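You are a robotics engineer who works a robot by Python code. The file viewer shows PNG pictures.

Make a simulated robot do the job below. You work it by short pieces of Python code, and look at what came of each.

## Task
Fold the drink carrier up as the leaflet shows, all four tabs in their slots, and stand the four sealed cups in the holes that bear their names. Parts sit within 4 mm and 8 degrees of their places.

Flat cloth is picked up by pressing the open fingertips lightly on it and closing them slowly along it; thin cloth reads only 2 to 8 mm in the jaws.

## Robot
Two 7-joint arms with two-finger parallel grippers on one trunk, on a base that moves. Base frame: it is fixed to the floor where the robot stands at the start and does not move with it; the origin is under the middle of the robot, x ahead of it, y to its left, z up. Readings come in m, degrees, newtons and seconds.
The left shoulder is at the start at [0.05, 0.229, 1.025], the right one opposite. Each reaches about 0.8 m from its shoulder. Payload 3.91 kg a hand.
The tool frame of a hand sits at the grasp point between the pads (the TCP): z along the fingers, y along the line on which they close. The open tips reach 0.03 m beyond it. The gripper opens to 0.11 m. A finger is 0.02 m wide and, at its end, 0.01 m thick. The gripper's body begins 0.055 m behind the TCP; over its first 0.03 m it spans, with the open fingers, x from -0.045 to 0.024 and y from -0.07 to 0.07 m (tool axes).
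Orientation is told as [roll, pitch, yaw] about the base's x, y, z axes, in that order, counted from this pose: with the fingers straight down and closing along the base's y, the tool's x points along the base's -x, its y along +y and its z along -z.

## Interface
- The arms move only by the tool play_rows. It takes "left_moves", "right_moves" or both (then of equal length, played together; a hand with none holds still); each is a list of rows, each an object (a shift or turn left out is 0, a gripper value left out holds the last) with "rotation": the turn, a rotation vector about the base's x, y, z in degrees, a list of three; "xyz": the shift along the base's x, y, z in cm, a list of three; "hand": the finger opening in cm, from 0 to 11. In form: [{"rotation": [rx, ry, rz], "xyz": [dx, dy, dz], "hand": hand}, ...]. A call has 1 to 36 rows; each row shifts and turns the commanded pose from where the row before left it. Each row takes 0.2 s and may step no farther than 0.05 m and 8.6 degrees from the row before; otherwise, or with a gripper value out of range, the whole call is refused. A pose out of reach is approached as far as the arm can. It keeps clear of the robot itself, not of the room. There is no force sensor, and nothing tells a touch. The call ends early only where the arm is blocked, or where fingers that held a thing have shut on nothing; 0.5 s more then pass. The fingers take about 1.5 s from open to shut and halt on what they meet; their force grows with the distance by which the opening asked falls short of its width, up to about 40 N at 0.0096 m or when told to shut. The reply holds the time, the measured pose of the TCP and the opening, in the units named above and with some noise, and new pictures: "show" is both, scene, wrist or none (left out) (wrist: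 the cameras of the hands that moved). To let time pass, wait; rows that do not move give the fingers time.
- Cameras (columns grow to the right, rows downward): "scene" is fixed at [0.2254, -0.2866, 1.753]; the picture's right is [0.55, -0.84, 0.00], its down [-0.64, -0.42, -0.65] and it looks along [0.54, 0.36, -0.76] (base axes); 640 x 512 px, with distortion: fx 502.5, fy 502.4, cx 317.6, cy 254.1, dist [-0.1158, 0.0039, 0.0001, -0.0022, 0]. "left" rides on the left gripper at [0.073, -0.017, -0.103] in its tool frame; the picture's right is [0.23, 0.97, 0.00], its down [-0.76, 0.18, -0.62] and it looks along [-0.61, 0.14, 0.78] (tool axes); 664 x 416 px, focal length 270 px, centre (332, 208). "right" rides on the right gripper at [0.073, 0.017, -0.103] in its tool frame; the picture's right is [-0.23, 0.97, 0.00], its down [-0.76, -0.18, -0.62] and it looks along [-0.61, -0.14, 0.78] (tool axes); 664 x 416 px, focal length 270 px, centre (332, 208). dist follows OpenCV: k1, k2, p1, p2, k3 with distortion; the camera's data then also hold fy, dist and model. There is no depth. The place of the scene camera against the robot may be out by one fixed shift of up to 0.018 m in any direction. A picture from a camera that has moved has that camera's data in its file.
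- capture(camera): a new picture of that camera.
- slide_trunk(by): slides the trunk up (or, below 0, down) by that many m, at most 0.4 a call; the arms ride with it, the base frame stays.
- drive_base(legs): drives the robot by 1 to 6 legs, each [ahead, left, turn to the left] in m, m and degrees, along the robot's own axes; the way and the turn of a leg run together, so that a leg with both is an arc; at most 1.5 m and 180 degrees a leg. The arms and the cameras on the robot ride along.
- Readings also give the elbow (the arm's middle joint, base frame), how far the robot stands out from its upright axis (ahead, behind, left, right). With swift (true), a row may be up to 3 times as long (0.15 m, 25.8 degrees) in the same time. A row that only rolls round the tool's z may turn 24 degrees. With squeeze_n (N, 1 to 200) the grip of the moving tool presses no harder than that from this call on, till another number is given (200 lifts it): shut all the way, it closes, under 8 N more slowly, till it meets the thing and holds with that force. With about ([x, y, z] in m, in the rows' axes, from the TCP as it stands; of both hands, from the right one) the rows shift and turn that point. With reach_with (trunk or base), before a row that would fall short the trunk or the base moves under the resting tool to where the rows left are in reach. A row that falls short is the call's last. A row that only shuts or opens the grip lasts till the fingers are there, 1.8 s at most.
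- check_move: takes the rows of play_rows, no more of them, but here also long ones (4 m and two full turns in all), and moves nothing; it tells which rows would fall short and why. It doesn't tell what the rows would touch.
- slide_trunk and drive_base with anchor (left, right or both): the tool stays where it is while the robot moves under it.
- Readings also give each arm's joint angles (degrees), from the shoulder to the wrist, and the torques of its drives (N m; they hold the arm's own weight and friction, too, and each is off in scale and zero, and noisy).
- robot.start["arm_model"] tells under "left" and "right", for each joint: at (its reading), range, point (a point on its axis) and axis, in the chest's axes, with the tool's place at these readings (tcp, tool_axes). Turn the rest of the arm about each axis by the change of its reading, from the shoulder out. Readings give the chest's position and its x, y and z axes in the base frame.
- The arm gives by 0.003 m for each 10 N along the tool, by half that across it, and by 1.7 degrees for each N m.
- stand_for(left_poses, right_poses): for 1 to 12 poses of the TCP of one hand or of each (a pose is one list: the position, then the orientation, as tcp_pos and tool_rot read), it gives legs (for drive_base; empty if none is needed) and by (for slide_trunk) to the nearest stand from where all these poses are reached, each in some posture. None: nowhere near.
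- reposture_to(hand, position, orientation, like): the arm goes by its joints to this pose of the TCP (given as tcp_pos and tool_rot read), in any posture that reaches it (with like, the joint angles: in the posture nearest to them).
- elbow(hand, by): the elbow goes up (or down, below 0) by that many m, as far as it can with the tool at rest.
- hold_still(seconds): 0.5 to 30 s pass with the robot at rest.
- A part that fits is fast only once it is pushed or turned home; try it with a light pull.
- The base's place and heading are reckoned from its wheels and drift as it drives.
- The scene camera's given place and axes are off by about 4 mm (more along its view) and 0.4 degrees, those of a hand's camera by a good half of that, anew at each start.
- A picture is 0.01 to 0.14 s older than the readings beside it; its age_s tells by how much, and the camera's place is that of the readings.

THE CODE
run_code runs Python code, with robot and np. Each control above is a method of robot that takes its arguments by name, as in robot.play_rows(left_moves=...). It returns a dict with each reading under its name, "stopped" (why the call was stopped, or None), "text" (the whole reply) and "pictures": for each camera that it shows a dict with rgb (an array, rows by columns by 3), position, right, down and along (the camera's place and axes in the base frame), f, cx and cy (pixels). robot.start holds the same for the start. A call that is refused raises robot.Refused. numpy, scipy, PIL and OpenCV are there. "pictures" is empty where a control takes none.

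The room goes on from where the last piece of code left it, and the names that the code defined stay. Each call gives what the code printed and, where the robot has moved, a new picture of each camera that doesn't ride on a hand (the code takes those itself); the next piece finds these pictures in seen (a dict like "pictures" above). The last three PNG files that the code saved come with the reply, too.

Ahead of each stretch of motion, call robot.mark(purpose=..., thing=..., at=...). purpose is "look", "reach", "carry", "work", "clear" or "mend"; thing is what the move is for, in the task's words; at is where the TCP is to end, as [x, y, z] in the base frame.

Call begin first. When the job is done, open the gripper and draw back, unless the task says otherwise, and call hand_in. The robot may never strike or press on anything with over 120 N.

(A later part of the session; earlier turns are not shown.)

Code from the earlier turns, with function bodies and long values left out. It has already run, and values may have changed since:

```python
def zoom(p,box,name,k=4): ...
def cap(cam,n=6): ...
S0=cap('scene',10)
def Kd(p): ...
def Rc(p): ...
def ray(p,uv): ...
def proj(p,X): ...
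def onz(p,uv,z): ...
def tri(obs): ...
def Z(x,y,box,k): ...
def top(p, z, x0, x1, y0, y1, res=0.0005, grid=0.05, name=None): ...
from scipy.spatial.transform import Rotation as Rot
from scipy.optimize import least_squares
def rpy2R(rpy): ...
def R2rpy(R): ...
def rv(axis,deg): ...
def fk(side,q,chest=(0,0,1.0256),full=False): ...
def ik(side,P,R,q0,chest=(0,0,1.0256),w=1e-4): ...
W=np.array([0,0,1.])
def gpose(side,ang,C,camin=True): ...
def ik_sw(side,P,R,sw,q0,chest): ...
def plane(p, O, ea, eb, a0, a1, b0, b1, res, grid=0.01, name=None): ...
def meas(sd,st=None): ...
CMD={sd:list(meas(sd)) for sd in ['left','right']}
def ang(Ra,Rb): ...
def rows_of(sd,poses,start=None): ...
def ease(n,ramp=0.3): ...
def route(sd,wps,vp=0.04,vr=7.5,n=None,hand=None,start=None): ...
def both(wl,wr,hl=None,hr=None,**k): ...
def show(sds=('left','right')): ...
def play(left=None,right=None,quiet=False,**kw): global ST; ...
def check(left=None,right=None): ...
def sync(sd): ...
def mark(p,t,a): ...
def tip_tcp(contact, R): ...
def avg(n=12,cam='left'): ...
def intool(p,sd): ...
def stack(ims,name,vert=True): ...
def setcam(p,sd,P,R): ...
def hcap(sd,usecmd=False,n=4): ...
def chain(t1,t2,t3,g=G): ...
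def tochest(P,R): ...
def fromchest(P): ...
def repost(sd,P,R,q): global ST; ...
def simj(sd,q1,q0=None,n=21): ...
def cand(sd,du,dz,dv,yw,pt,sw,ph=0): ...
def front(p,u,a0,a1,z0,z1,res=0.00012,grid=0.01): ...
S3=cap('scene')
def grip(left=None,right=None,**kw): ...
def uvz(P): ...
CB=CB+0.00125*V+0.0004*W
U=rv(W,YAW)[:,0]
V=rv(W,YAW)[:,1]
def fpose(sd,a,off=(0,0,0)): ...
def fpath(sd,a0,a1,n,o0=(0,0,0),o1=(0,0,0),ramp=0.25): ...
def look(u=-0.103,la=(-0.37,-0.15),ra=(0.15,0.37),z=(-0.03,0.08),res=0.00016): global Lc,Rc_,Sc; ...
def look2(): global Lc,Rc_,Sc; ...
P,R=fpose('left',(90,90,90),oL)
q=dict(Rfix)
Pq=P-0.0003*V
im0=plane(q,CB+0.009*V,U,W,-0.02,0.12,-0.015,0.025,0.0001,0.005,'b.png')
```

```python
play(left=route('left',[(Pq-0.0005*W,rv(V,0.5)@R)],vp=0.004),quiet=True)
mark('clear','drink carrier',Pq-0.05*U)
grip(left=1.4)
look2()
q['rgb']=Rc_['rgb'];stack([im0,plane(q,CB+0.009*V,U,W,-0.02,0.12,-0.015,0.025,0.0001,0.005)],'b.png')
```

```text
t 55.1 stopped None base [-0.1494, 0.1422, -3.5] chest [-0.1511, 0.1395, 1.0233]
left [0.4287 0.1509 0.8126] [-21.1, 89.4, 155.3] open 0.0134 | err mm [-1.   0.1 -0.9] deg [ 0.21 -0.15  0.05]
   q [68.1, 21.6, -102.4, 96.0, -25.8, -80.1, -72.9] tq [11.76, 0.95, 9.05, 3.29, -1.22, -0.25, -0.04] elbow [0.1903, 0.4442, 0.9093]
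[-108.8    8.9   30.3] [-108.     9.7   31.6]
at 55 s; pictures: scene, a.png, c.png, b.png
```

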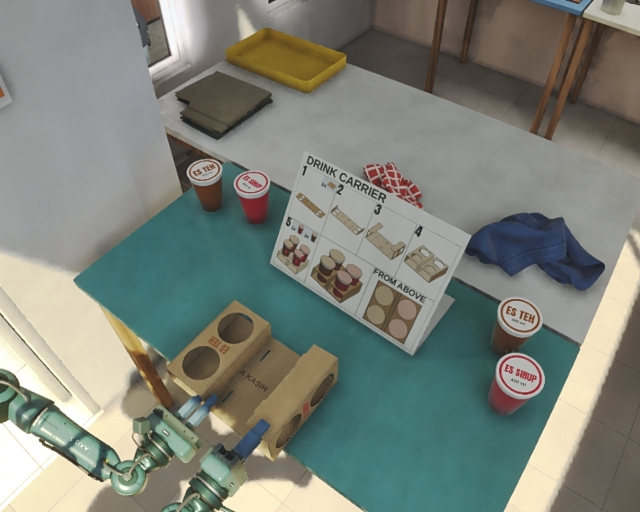

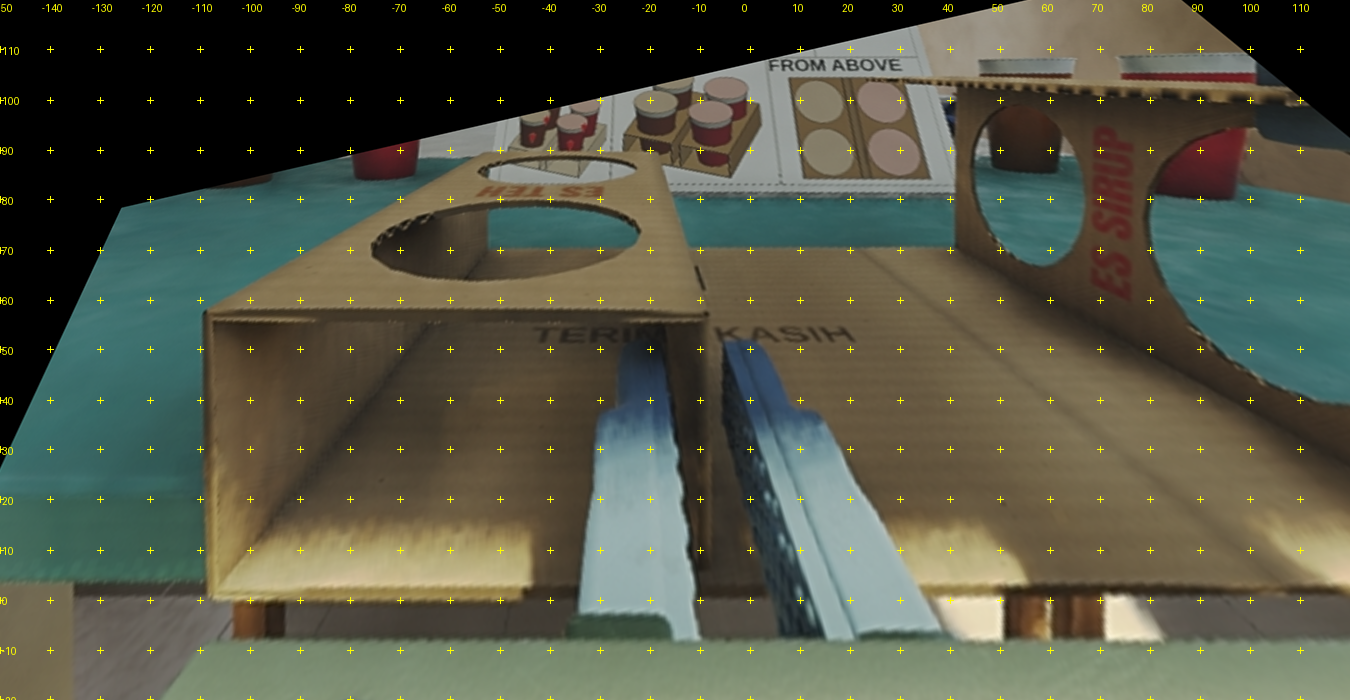

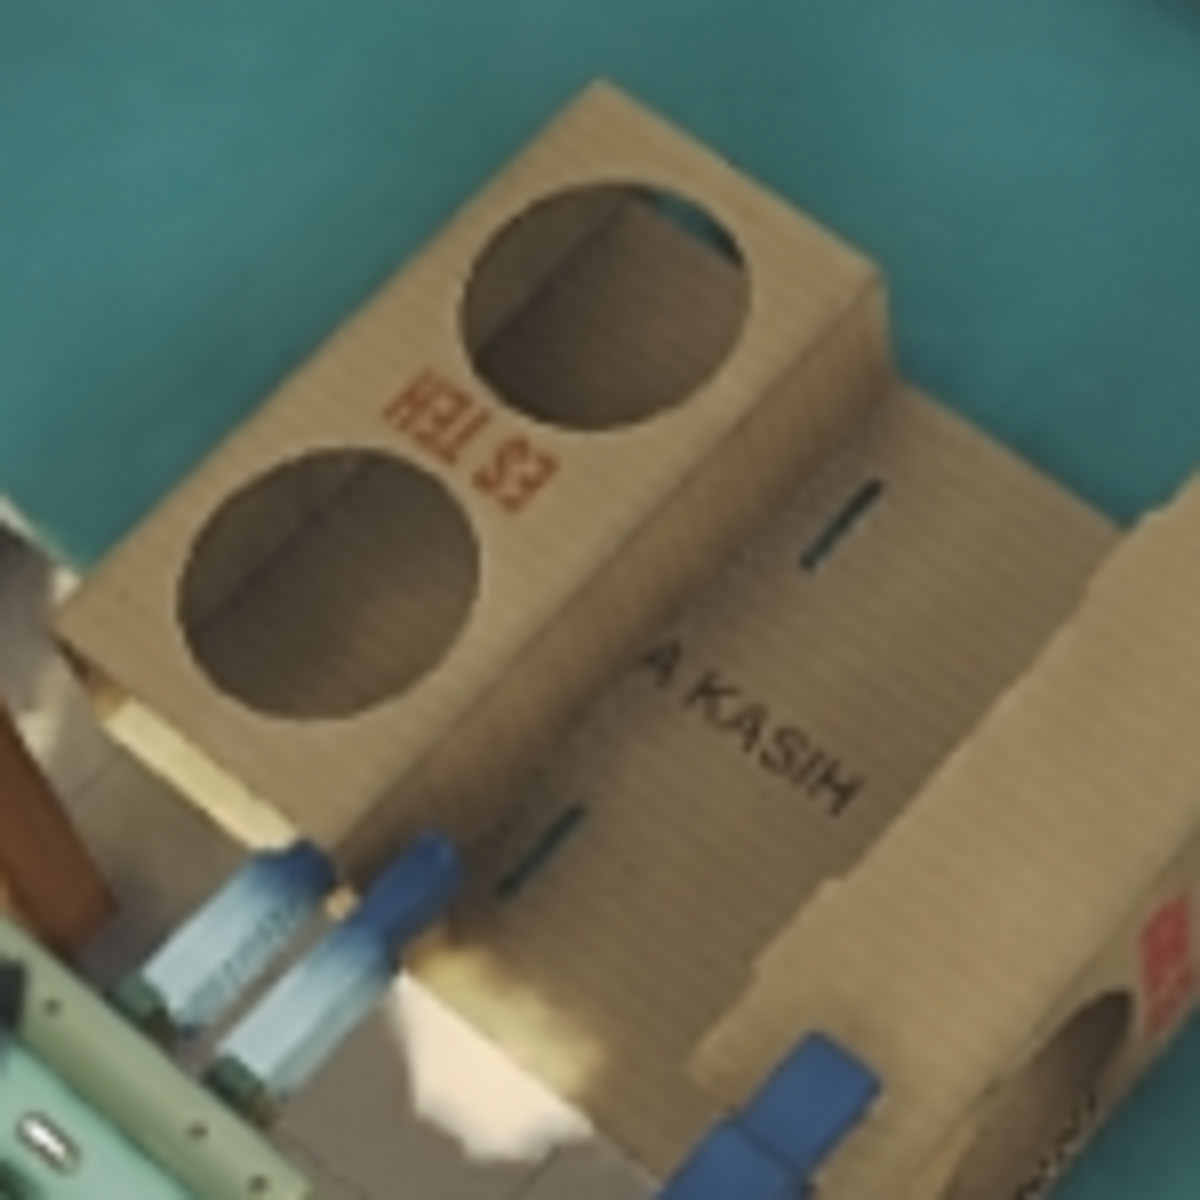

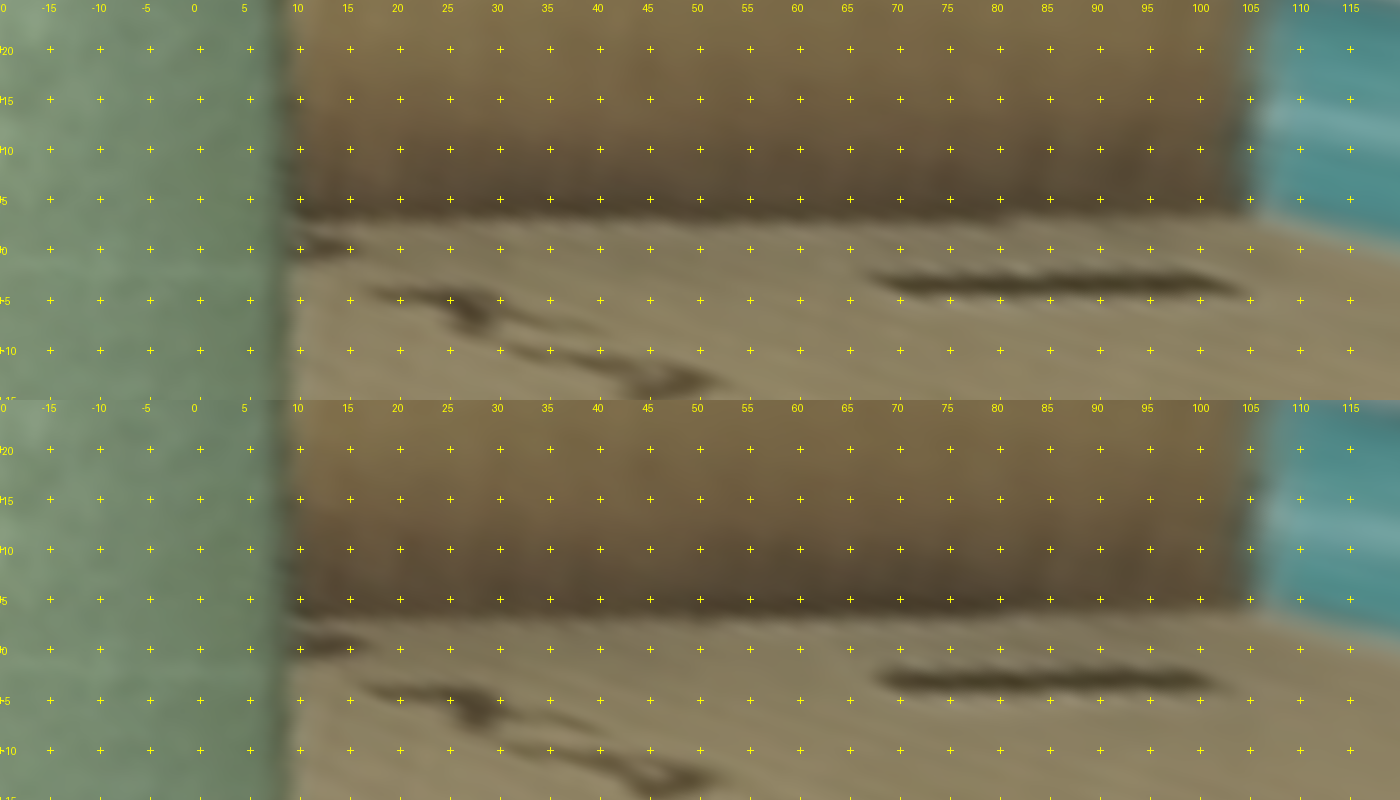

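```python
RH=np.array([W,np.cross(U,W),U]).T   # level, camera up
def ori(pitch,yaw): return rv(W,yaw)@rv(V,pitch)@RH
def at(u,v,z): return CB+u*U+v*V+z*W
Rh=ori(45,-20)
Ph=tip_tcp(at(0,0.092,0.0590),Rh)
P0=CMD['left'][0]
wl=[(P0-0.036*U,RH),(at(-0.150,0.045,0.075),ori(12,-6)),(Ph+0.022*W-0.02*U,ori(42,-19)),(Ph+0.004*W,Rh)]
pl=route('left',wl,vp=0.028)
for p in pl: print(uvz(tip_tcp(np.zeros(3),p[1])*-1+p[0]))
if check(left=pl):
    mark('reach','drink carrier',Ph)
    play(left=pl)
    look2()
    zoom(Lc,(0,0,664,416),'a.png',2)
```

```text
[-83.    9.4  21.4]
[-97.    8.9  21.5]
[-112.8    9.3   21.6]
[-117.4   18.4   31.5]
[-122.    38.    55.1]
[-119.8   50.9   64.9]
[-102.    64.1   72. ]
[-75.   76.6  77.6]
[-45.4  86.5  81. ]
[-22.3  91.4  81.9]
[-9.6 92.2 75.7]
[-2.4 92.2 66.1]
[ 0. 92. 63.]
every row is in reach
t 58.1 stopped None base [-0.1494, 0.1422, -3.5] chest [-0.1519, 0.1393, 1.0221]
left [0.5288 0.2322 0.8732] [-0.3, 45.2, 156.0] open 0.0134 | err mm [-1.   0.4  0. ] deg [ 0.11 -0.27 -0.14]
   q [95.7, 31.7, -102.2, 77.4, 71.1, -42.6, -143.0] tq [13.29, 1.1, 9.5, 0.91, -0.6, 0.42, 0.06] elbow [0.1944, 0.4957, 1.0448]
[-14.2  97.1  91.7] [-13.3  96.8  91.3]
at 58 s; pictures: scene, b.png, c.png, a.png
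```

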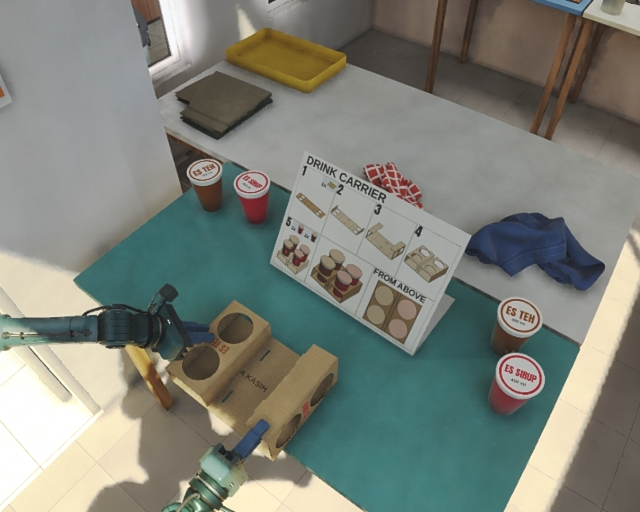

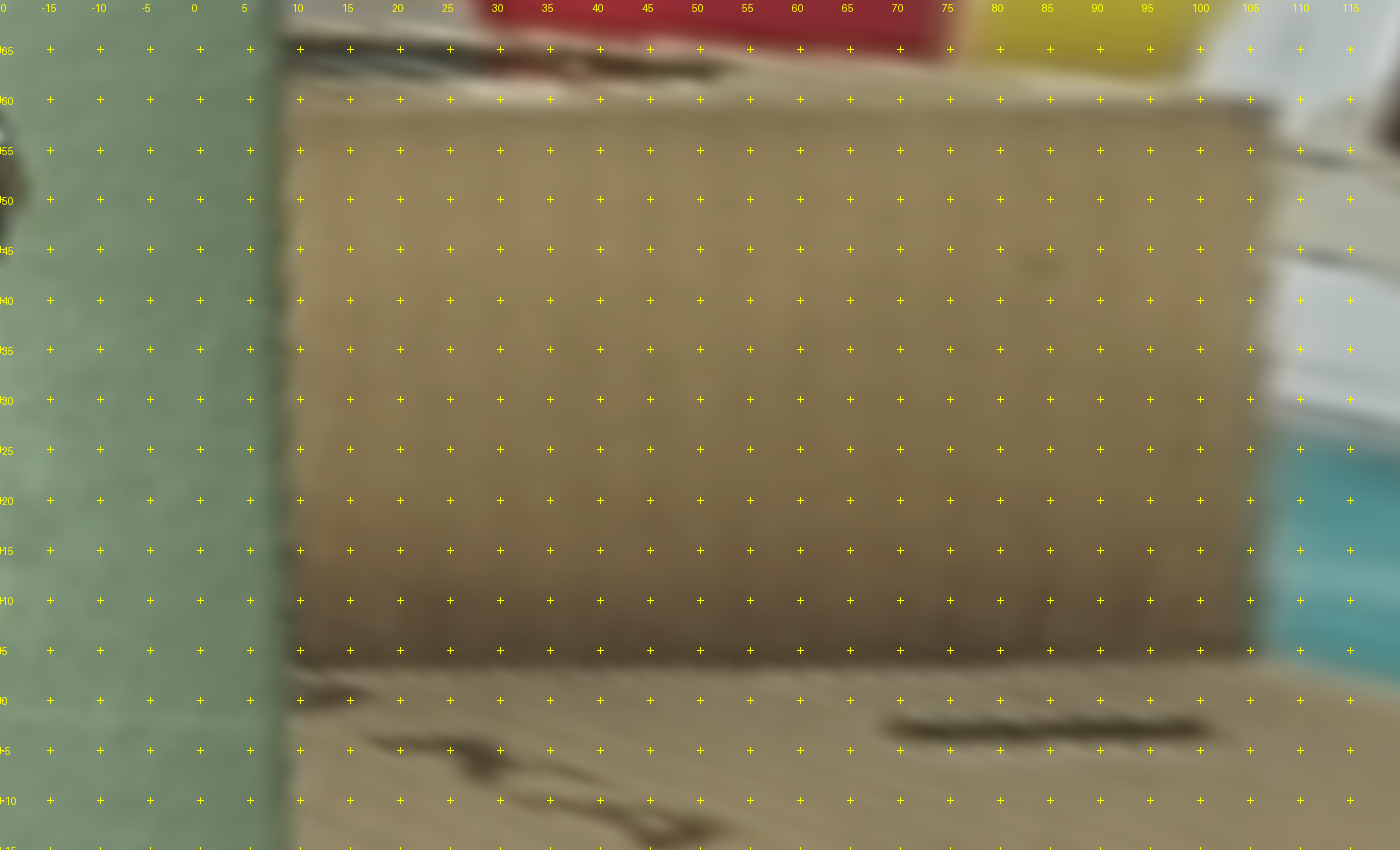

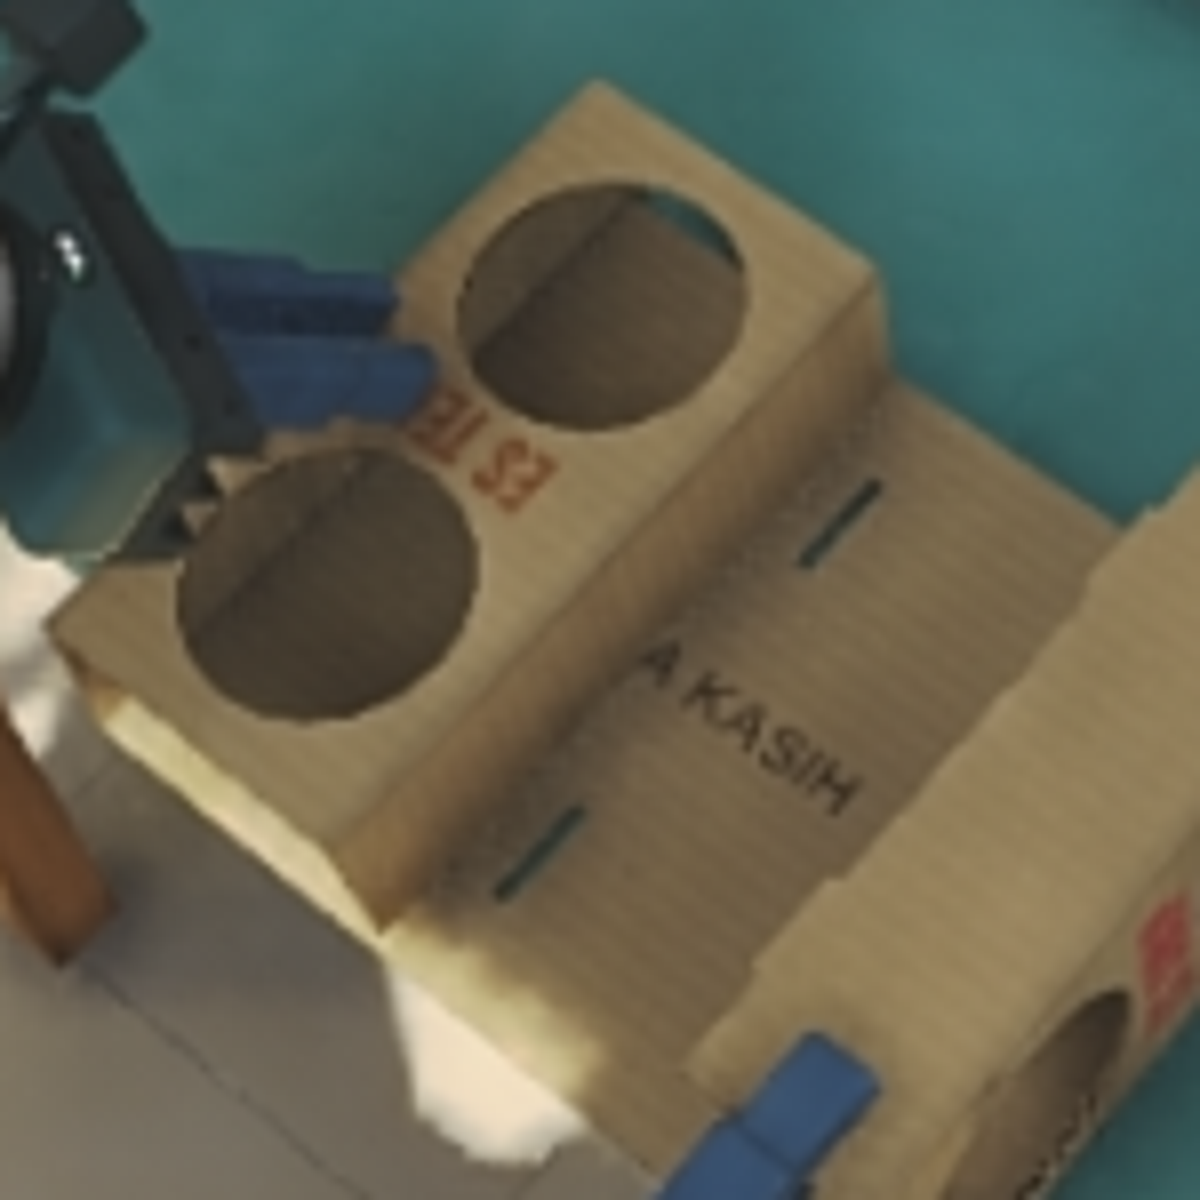

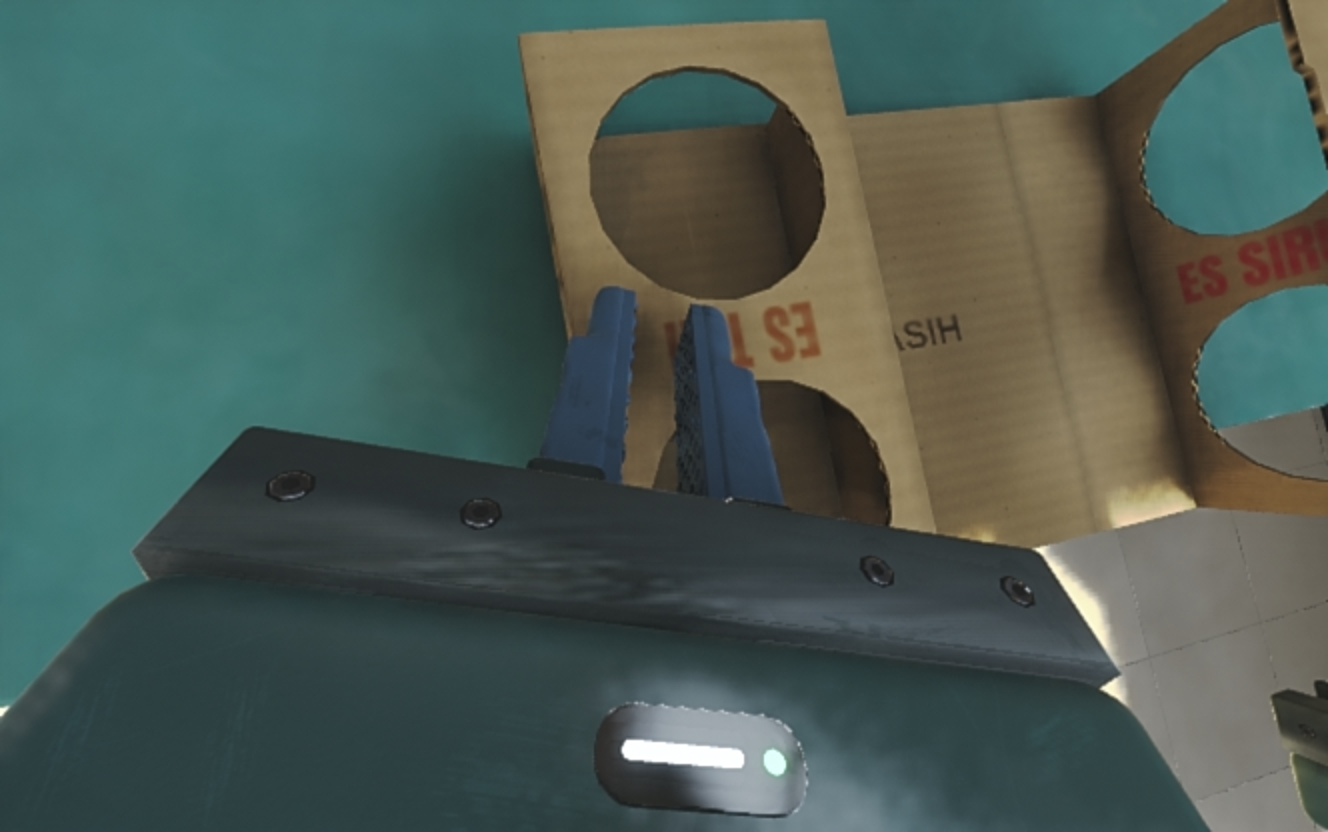

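```python
Lhov=Lc
play(left=route('left',[(Ph-0.003*W,Rh)],vp=0.004))
pr=fpath('right',(0,90,90),(84,90,90),18)
pr=[(p[0]+W*(-0.004*max(0,1-(i+1)/3)-0.001*min(1,(i+1)/3)*(1-i/17)),p[1]) for i,p in enumerate(pr)]
if check(right=pr+[fpose('right',(92,90,90))]):
    mark('work','drink carrier',fpose('right',(90,90,90))[0])
    play(right=pr)
    def look3():
        global Lc,Rc_,Sc
        Lc=hcap('left');Rc_=hcap('right');Sc=cap('scene',8)
        front(Rc_,-0.103,-0.13,0.14,-0.02,0.12,0.0002).save('a.png')
        plane(Rc_,CB+0.0015*W,-V,U,-0.13,0.13,-0.11,0.06,0.0002,0.01,'b.png')
        zoom(Sc,(160,290,310,440),'c.png',8)
        print(uvz(Rc_['tcp']),uvz(CMD['right'][0]), 'tab',uvz(Rc_['tcp']-0.034*Rc_['R'][:,0]))
    look3()
```

```text
t 58.9 stopped None base [-0.1493, 0.1422, -3.5] chest [-0.1521, 0.1392, 1.0222]
left [0.5304 0.2326 0.8694] [-0.3, 45.5, 156.0] open 0.0134 | err mm [0.6 0.8 3.2] deg [-0.01 -0.54 -0.14]
   q [95.2, 31.6, -102.3, 77.3, 70.2, -42.1, -142.4] tq [10.53, 0.71, 6.81, 1.39, -0.03, 0.01, 0.04] elbow [0.1935, 0.4942, 1.0415]
every row is in reach
t 62.8 stopped None base [-0.1494, 0.1422, -3.5] chest [-0.1518, 0.1394, 1.0243]
right [0.4303 0.1271 0.8267] [-92.9, 83.7, 83.7] open 0.0022 | err mm [ 0.  -0.9  1.5] deg [ 0.28 -0.14  0.25]
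   q [70.8, 9.0, -103.8, 87.4, -21.2, -84.0, -66.7] tq [12.86, -1.6, 5.75, 1.58, -1.05, -0.06, -0.16] elbow [0.1727, -0.138, 0.916]
[-106.1  -13.5   43.8] [-106.   -13.    43.3] tab [-105.9   -9.8   10. ]
at 63 s; pictures: scene, a.png, b.png, c.png
```

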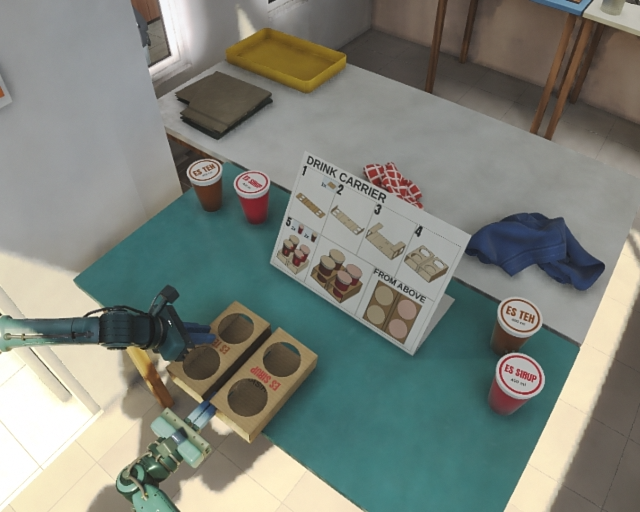

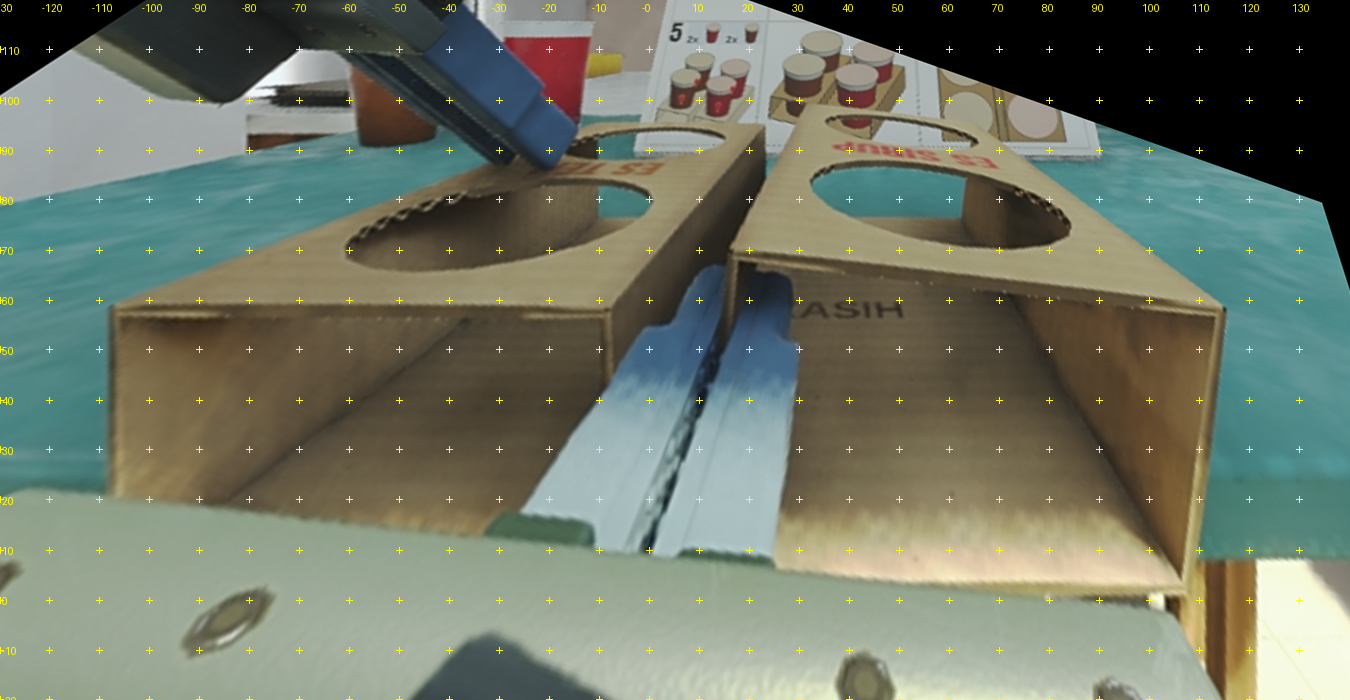

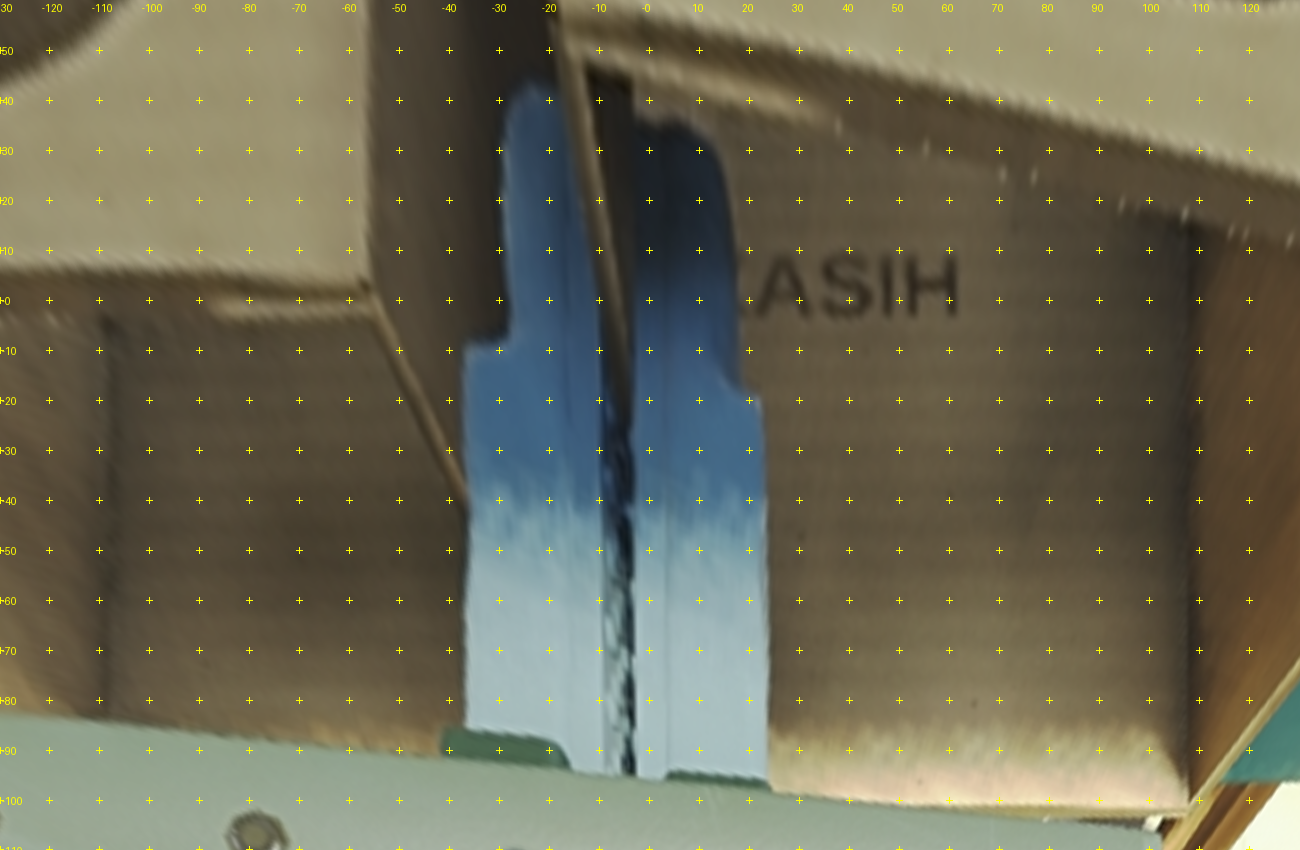

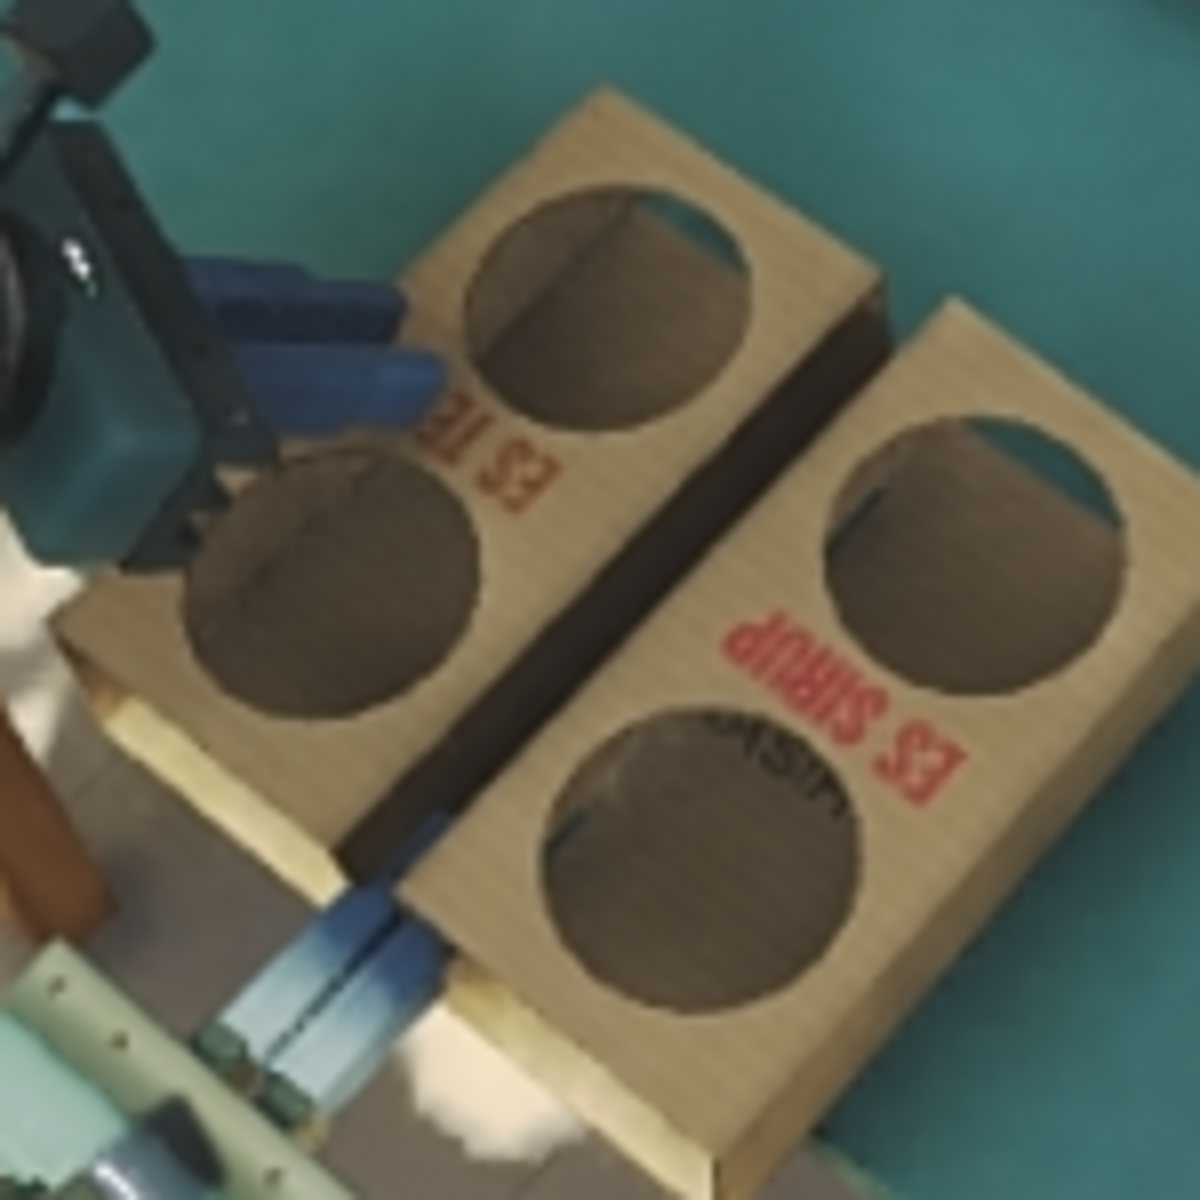

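```python
oR=np.array([0,0.0002,-0.0015])
pr=fpath('right',(84,90,90),(90,90,90),7,(0,0,0),oR)
PR,RR=pr[-1]
pr+=[(PR-0.001*W,rv(V,0.5)@RR)]
play(right=pr)
look3()
plane(Lc,at(0,0,0.059),-V,U,-0.13,0.13,-0.12,0.12,0.00022,0.02,'b.png')
```

```text
t 64.6 stopped None base [-0.1494, 0.1422, -3.5] chest [-0.1518, 0.1395, 1.0243]
right [0.43   0.1331 0.8122] [153.1, 89.6, -30.6] open 0.0022 | err mm [-0.6  0.9 -0.1] deg [-0.22 -0.64 -0.05]
   q [70.7, 7.4, -106.0, 85.2, -20.9, -84.2, -70.9] tq [11.33, -2.29, 4.22, 1.75, -0.69, 0.08, -0.11] elbow [0.175, -0.1322, 0.9193]
[-106.8   -8.3   30.1] [-106.    -8.8   30.4] tab [-106.6   -8.4   -3.9]
at 65 s; pictures: scene, a.png, c.png, b.png
```

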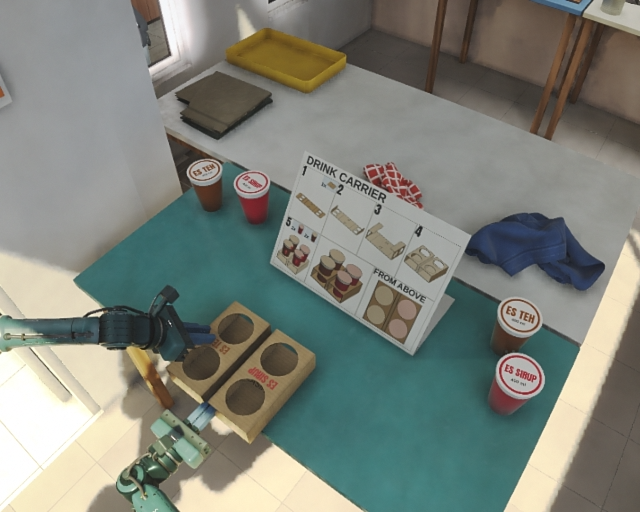

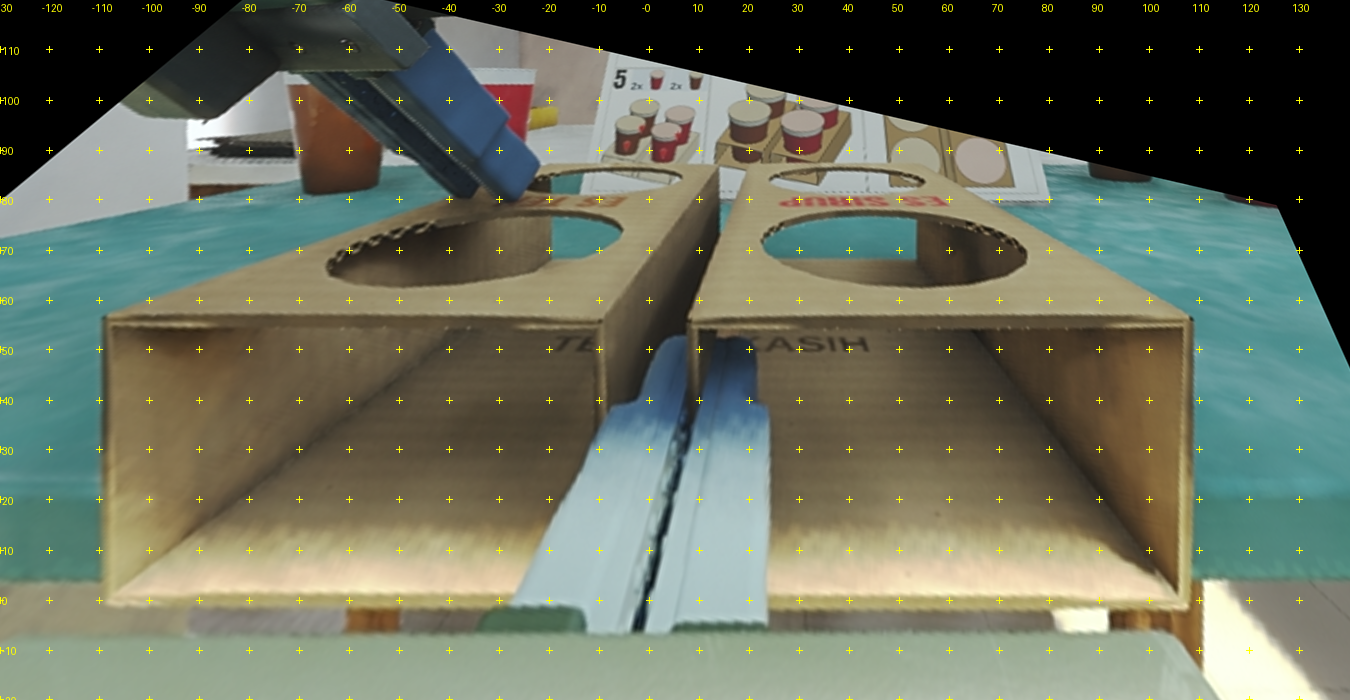

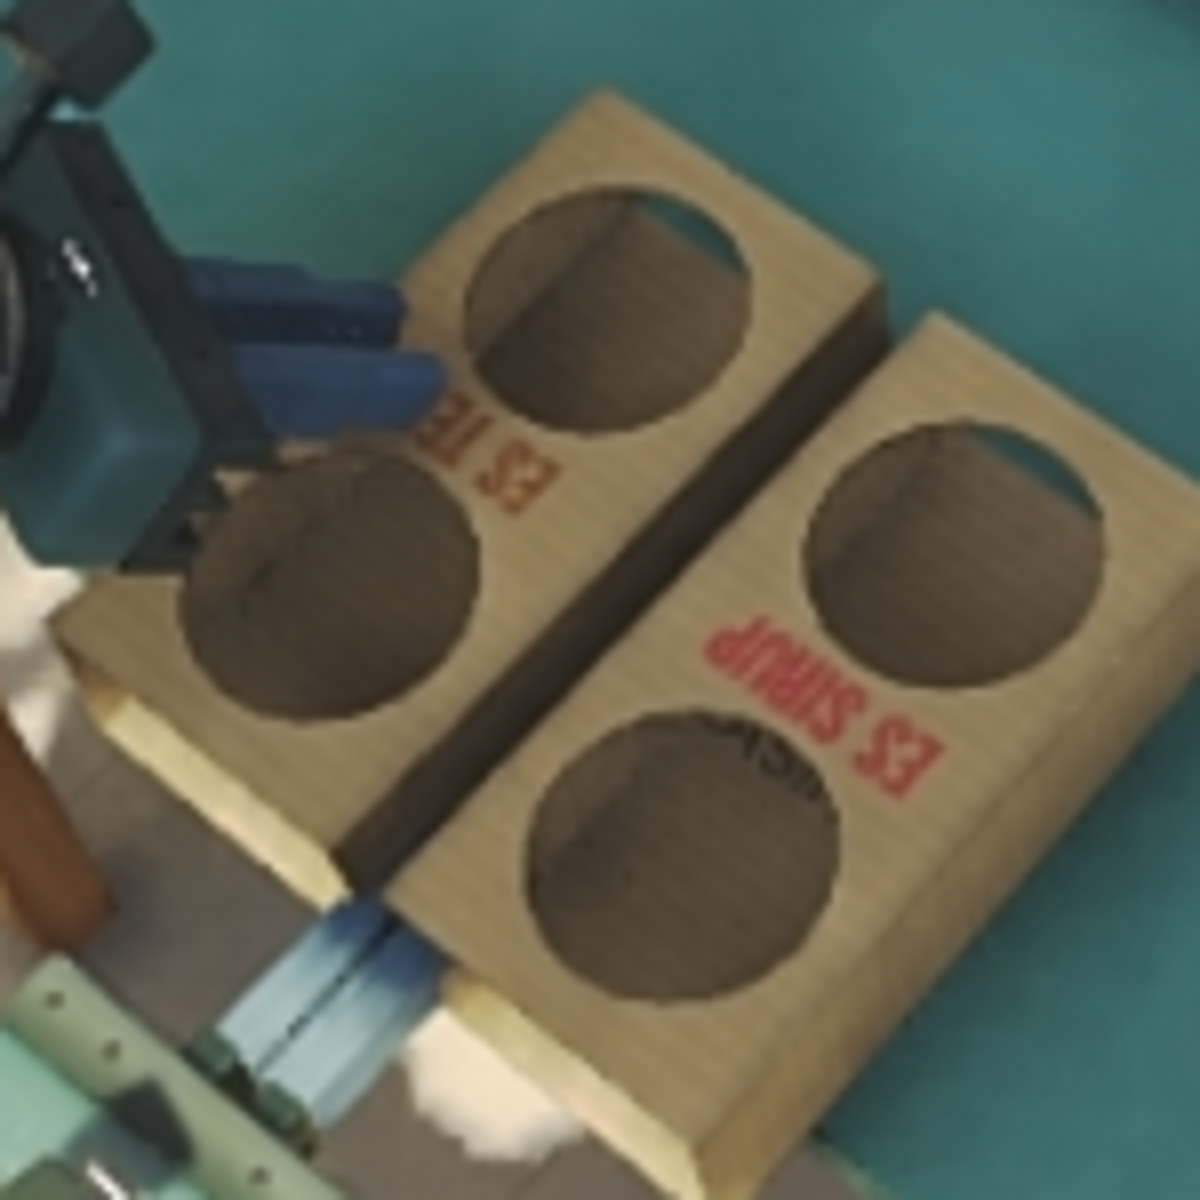

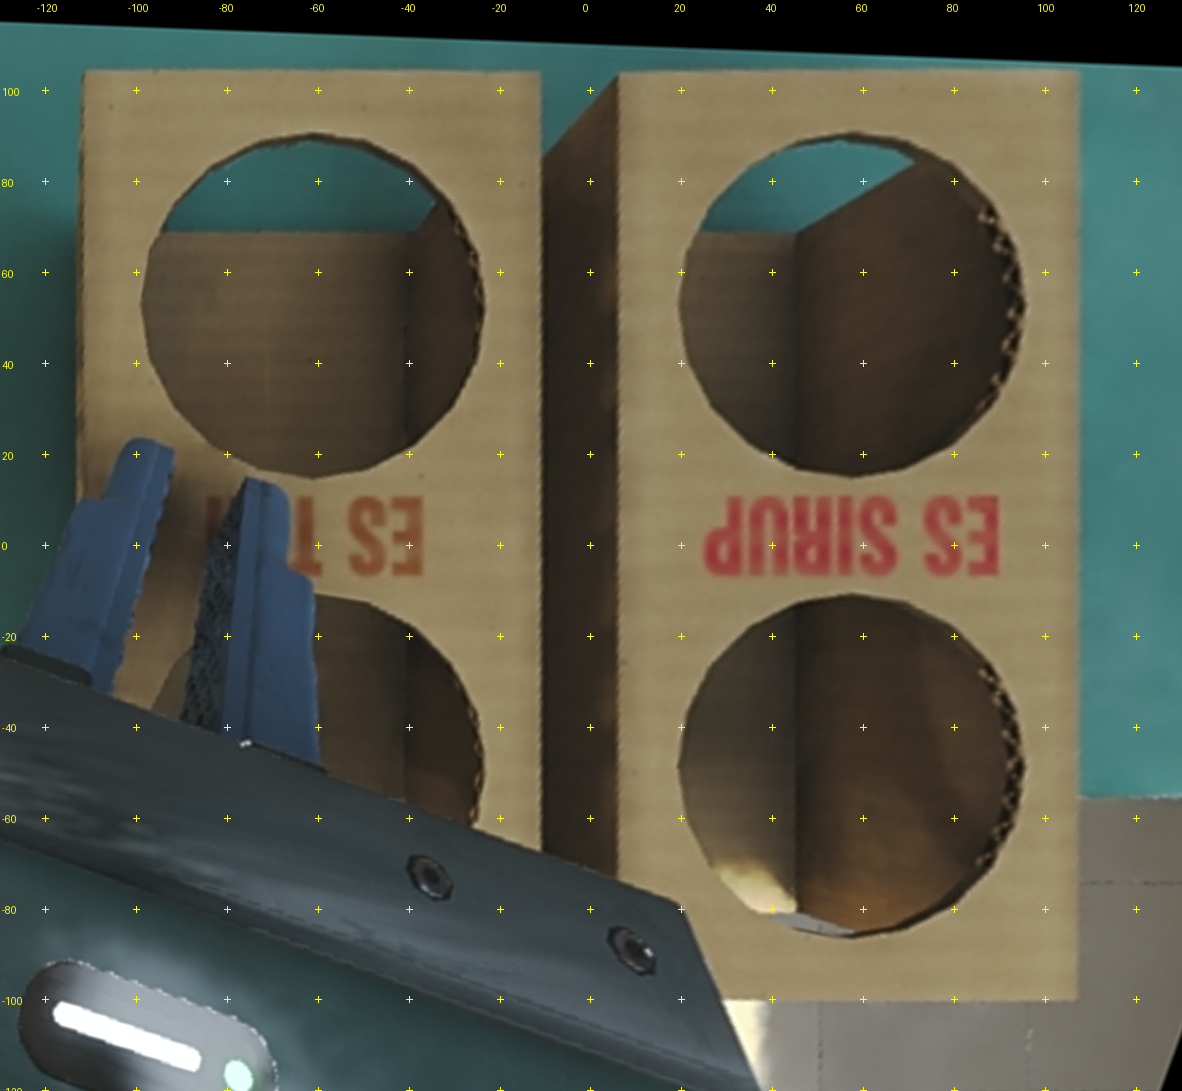

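```python
from scipy.ndimage import map_coordinates, gaussian_filter
def samp(p,X):
    uv=proj(p,X);return np.stack([map_coordinates(p['rgb'][...,c].astype(float),[uv[...,1],uv[...,0]],order=1,cval=np.nan) for c in range(3)],-1)
def circfit(pts,r=None,sc=0.0005):
    c0=pts.mean(0)
    f=(lambda x:np.linalg.norm(pts-x[:2],axis=1)-(r or x[2]))
    s=least_squares(f,np.r_[c0,0.04],loss='soft_l1',f_scale=sc);s=least_squares(f,s.x,loss='cauchy',f_scale=sc)
    return s.x[:2],(r or s.x[2]),float(np.median(abs(s.fun))),int((abs(s.fun)<2*sc).sum())
def circle(p,c,z,r0,dr,mode,it=2):
    c=np.array(c[:2],float)
    for k in range(it):
        th=np.radians(np.arange(0,360,4));rs=np.arange(r0-dr,r0+dr,0.0002)
        d=np.stack([np.cos(th),np.sin(th)],-1)
        X=np.concatenate([c+d[:,None]*rs[None,:,None],np.full((len(th),len(rs),1),z)],-1)
        v=samp(p,X);ok=~np.isnan(v).any((1,2));v=np.nan_to_num(v)
        if mode=='ring': g=gaussian_filter(-(v[...,1]+v[...,2]),(0,3))
        elif mode=='teal': g=np.gradient(gaussian_filter(v[...,0],(0,3)),axis=1)
        else: g=np.gradient(gaussian_filter(v[...,0],(0,2)),axis=1)
        j=g.argmax(1);ok&=(j>2)&(j<len(rs)-3)
        pts=(c+d*rs[j][:,None])[ok]
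        f=lambda x:np.linalg.norm(pts-x[:2],axis=1)-x[2]
        s=least_squares(f,np.r_[c,r0],loss='soft_l1',f_scale=0.0005);s=least_squares(f,s.x,loss='cauchy',f_scale=0.0004)
        c=s.x[:2];r0=s.x[2];dr=max(dr*0.6,0.003)
    return np.r_[c,z],round(r0,5),round(float(np.median(abs(s.fun))),5),int((abs(s.fun)<0.001).sum())
# scene calibration from hole centres (flat blank, and folded carrier)
obs=[];Xs=[]
sh=np.array([0.014,-0.017,0])
for v in (0.2185,-0.2185):
    for u in (0.0515,-0.0515):
        X=at(u,v,0.0015);c,r,e,n=circle(S3,X+sh,X[2],0.038,0.008,'teal');obs.append(proj(S3,c));Xs.append(X);print(c-X,r,e,n)
for v in (0.0595,-0.0595):
    for u in (0.0515,-0.0515):
        X=at(u+0.001,v+0.0005,0.059);c,r,e,n=circle(Sc,X+sh,X[2],0.038,0.008,'teal');obs.append(proj(Sc,c));Xs.append(X);print(c-X,r,e,n)
obs=np.array(obs);Xs=np.array(Xs)
def scal(p,x):
    q=dict(p);Q=Rot.from_rotvec(x[3:]).as_matrix();q['position']=S0['position']+x[:3]
    for k in ('right','down','along'): q[k]=Q@S0[k]
    return q
s=least_squares(lambda x:np.r_[((proj(scal(S0,x),Xs)-obs)/0.4).ravel(),x[:3]/0.011,x[3:]/0.006],np.zeros(6));SX=s.x;print(SX,s.fun[:16]*0.4)
Sk=scal(S3,SX)
lids={'teaL':(204.2,169.8),'sirL':(251.5,181.8),'teaR':(520,315.3),'sirR':(519.8,373.3)}
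for h in (0.115,0.125,0.135):
    for k,uv in lids.items():
        print(h,k,*circle(Sk,onz(Sk,uv,0.7803+h),0.7803+h,0.039,0.004,'ring'))
zoom(Lc,(0,0,664,416),'a.png',2)
```

```text
[ 0.0146 -0.0176  0.    ] 0.03865 0.00024 84
[ 0.0138 -0.0181  0.    ] 0.03861 0.00048 68
[ 0.0145 -0.0175  0.    ] 0.03876 0.00025 88
[ 0.0138 -0.0175  0.    ] 0.03869 0.0003 71
[ 0.0133 -0.0183  0.    ] 0.03857 0.00022 87
[ 0.0126 -0.018   0.    ] 0.03865 0.00033 77
[ 0.0125 -0.0199  0.    ] 0.03847 0.00022 89
[ 0.012  -0.0198  0.    ] 0.03844 0.00025 89
[-0.0064  0.0196  0.0043 -0.0017  0.0078 -0.0001] [-0.087   0.3184  0.093   0.16   -0.0313  0.5376  0.2     0.3724 -0.0259  0.005   0.4015 -0.0142 -0.4375 -0.6217 -0.1627 -0.7052]
0.115 teaL [0.9012 0.5411 0.8953] 0.03856 0.0004 76
0.115 sirL [0.9317 0.4058 0.8953] 0.03869 0.00026 88
0.115 teaR [ 0.9141 -0.3099  0.8953] 0.03908 0.00018 90
0.115 sirR [ 0.7838 -0.3561  0.8953] 0.03909 2e-05 90
0.125 teaL [0.8933 0.5317 0.9053] 0.03811 0.0004 77
0.125 sirL [0.9234 0.398  0.9053] 0.03824 0.00022 88
0.125 teaR [ 0.9061 -0.3094  0.9053] 0.03862 0.00019 90
0.125 sirR [ 0.7773 -0.3551  0.9053] 0.03864 5e-05 90
0.135 teaL [0.8853 0.5223 0.9153] 0.03767 0.00039 77
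0.135 sirL [0.9152 0.3903 0.9153] 0.03778 0.00025 87
0.135 teaR [ 0.898  -0.3089  0.9153] 0.03816 0.00018 90
0.135 sirR [ 0.7707 -0.3541  0.9153] 0.03818 5e-05 90
at 65 s; pictures: a.png
```

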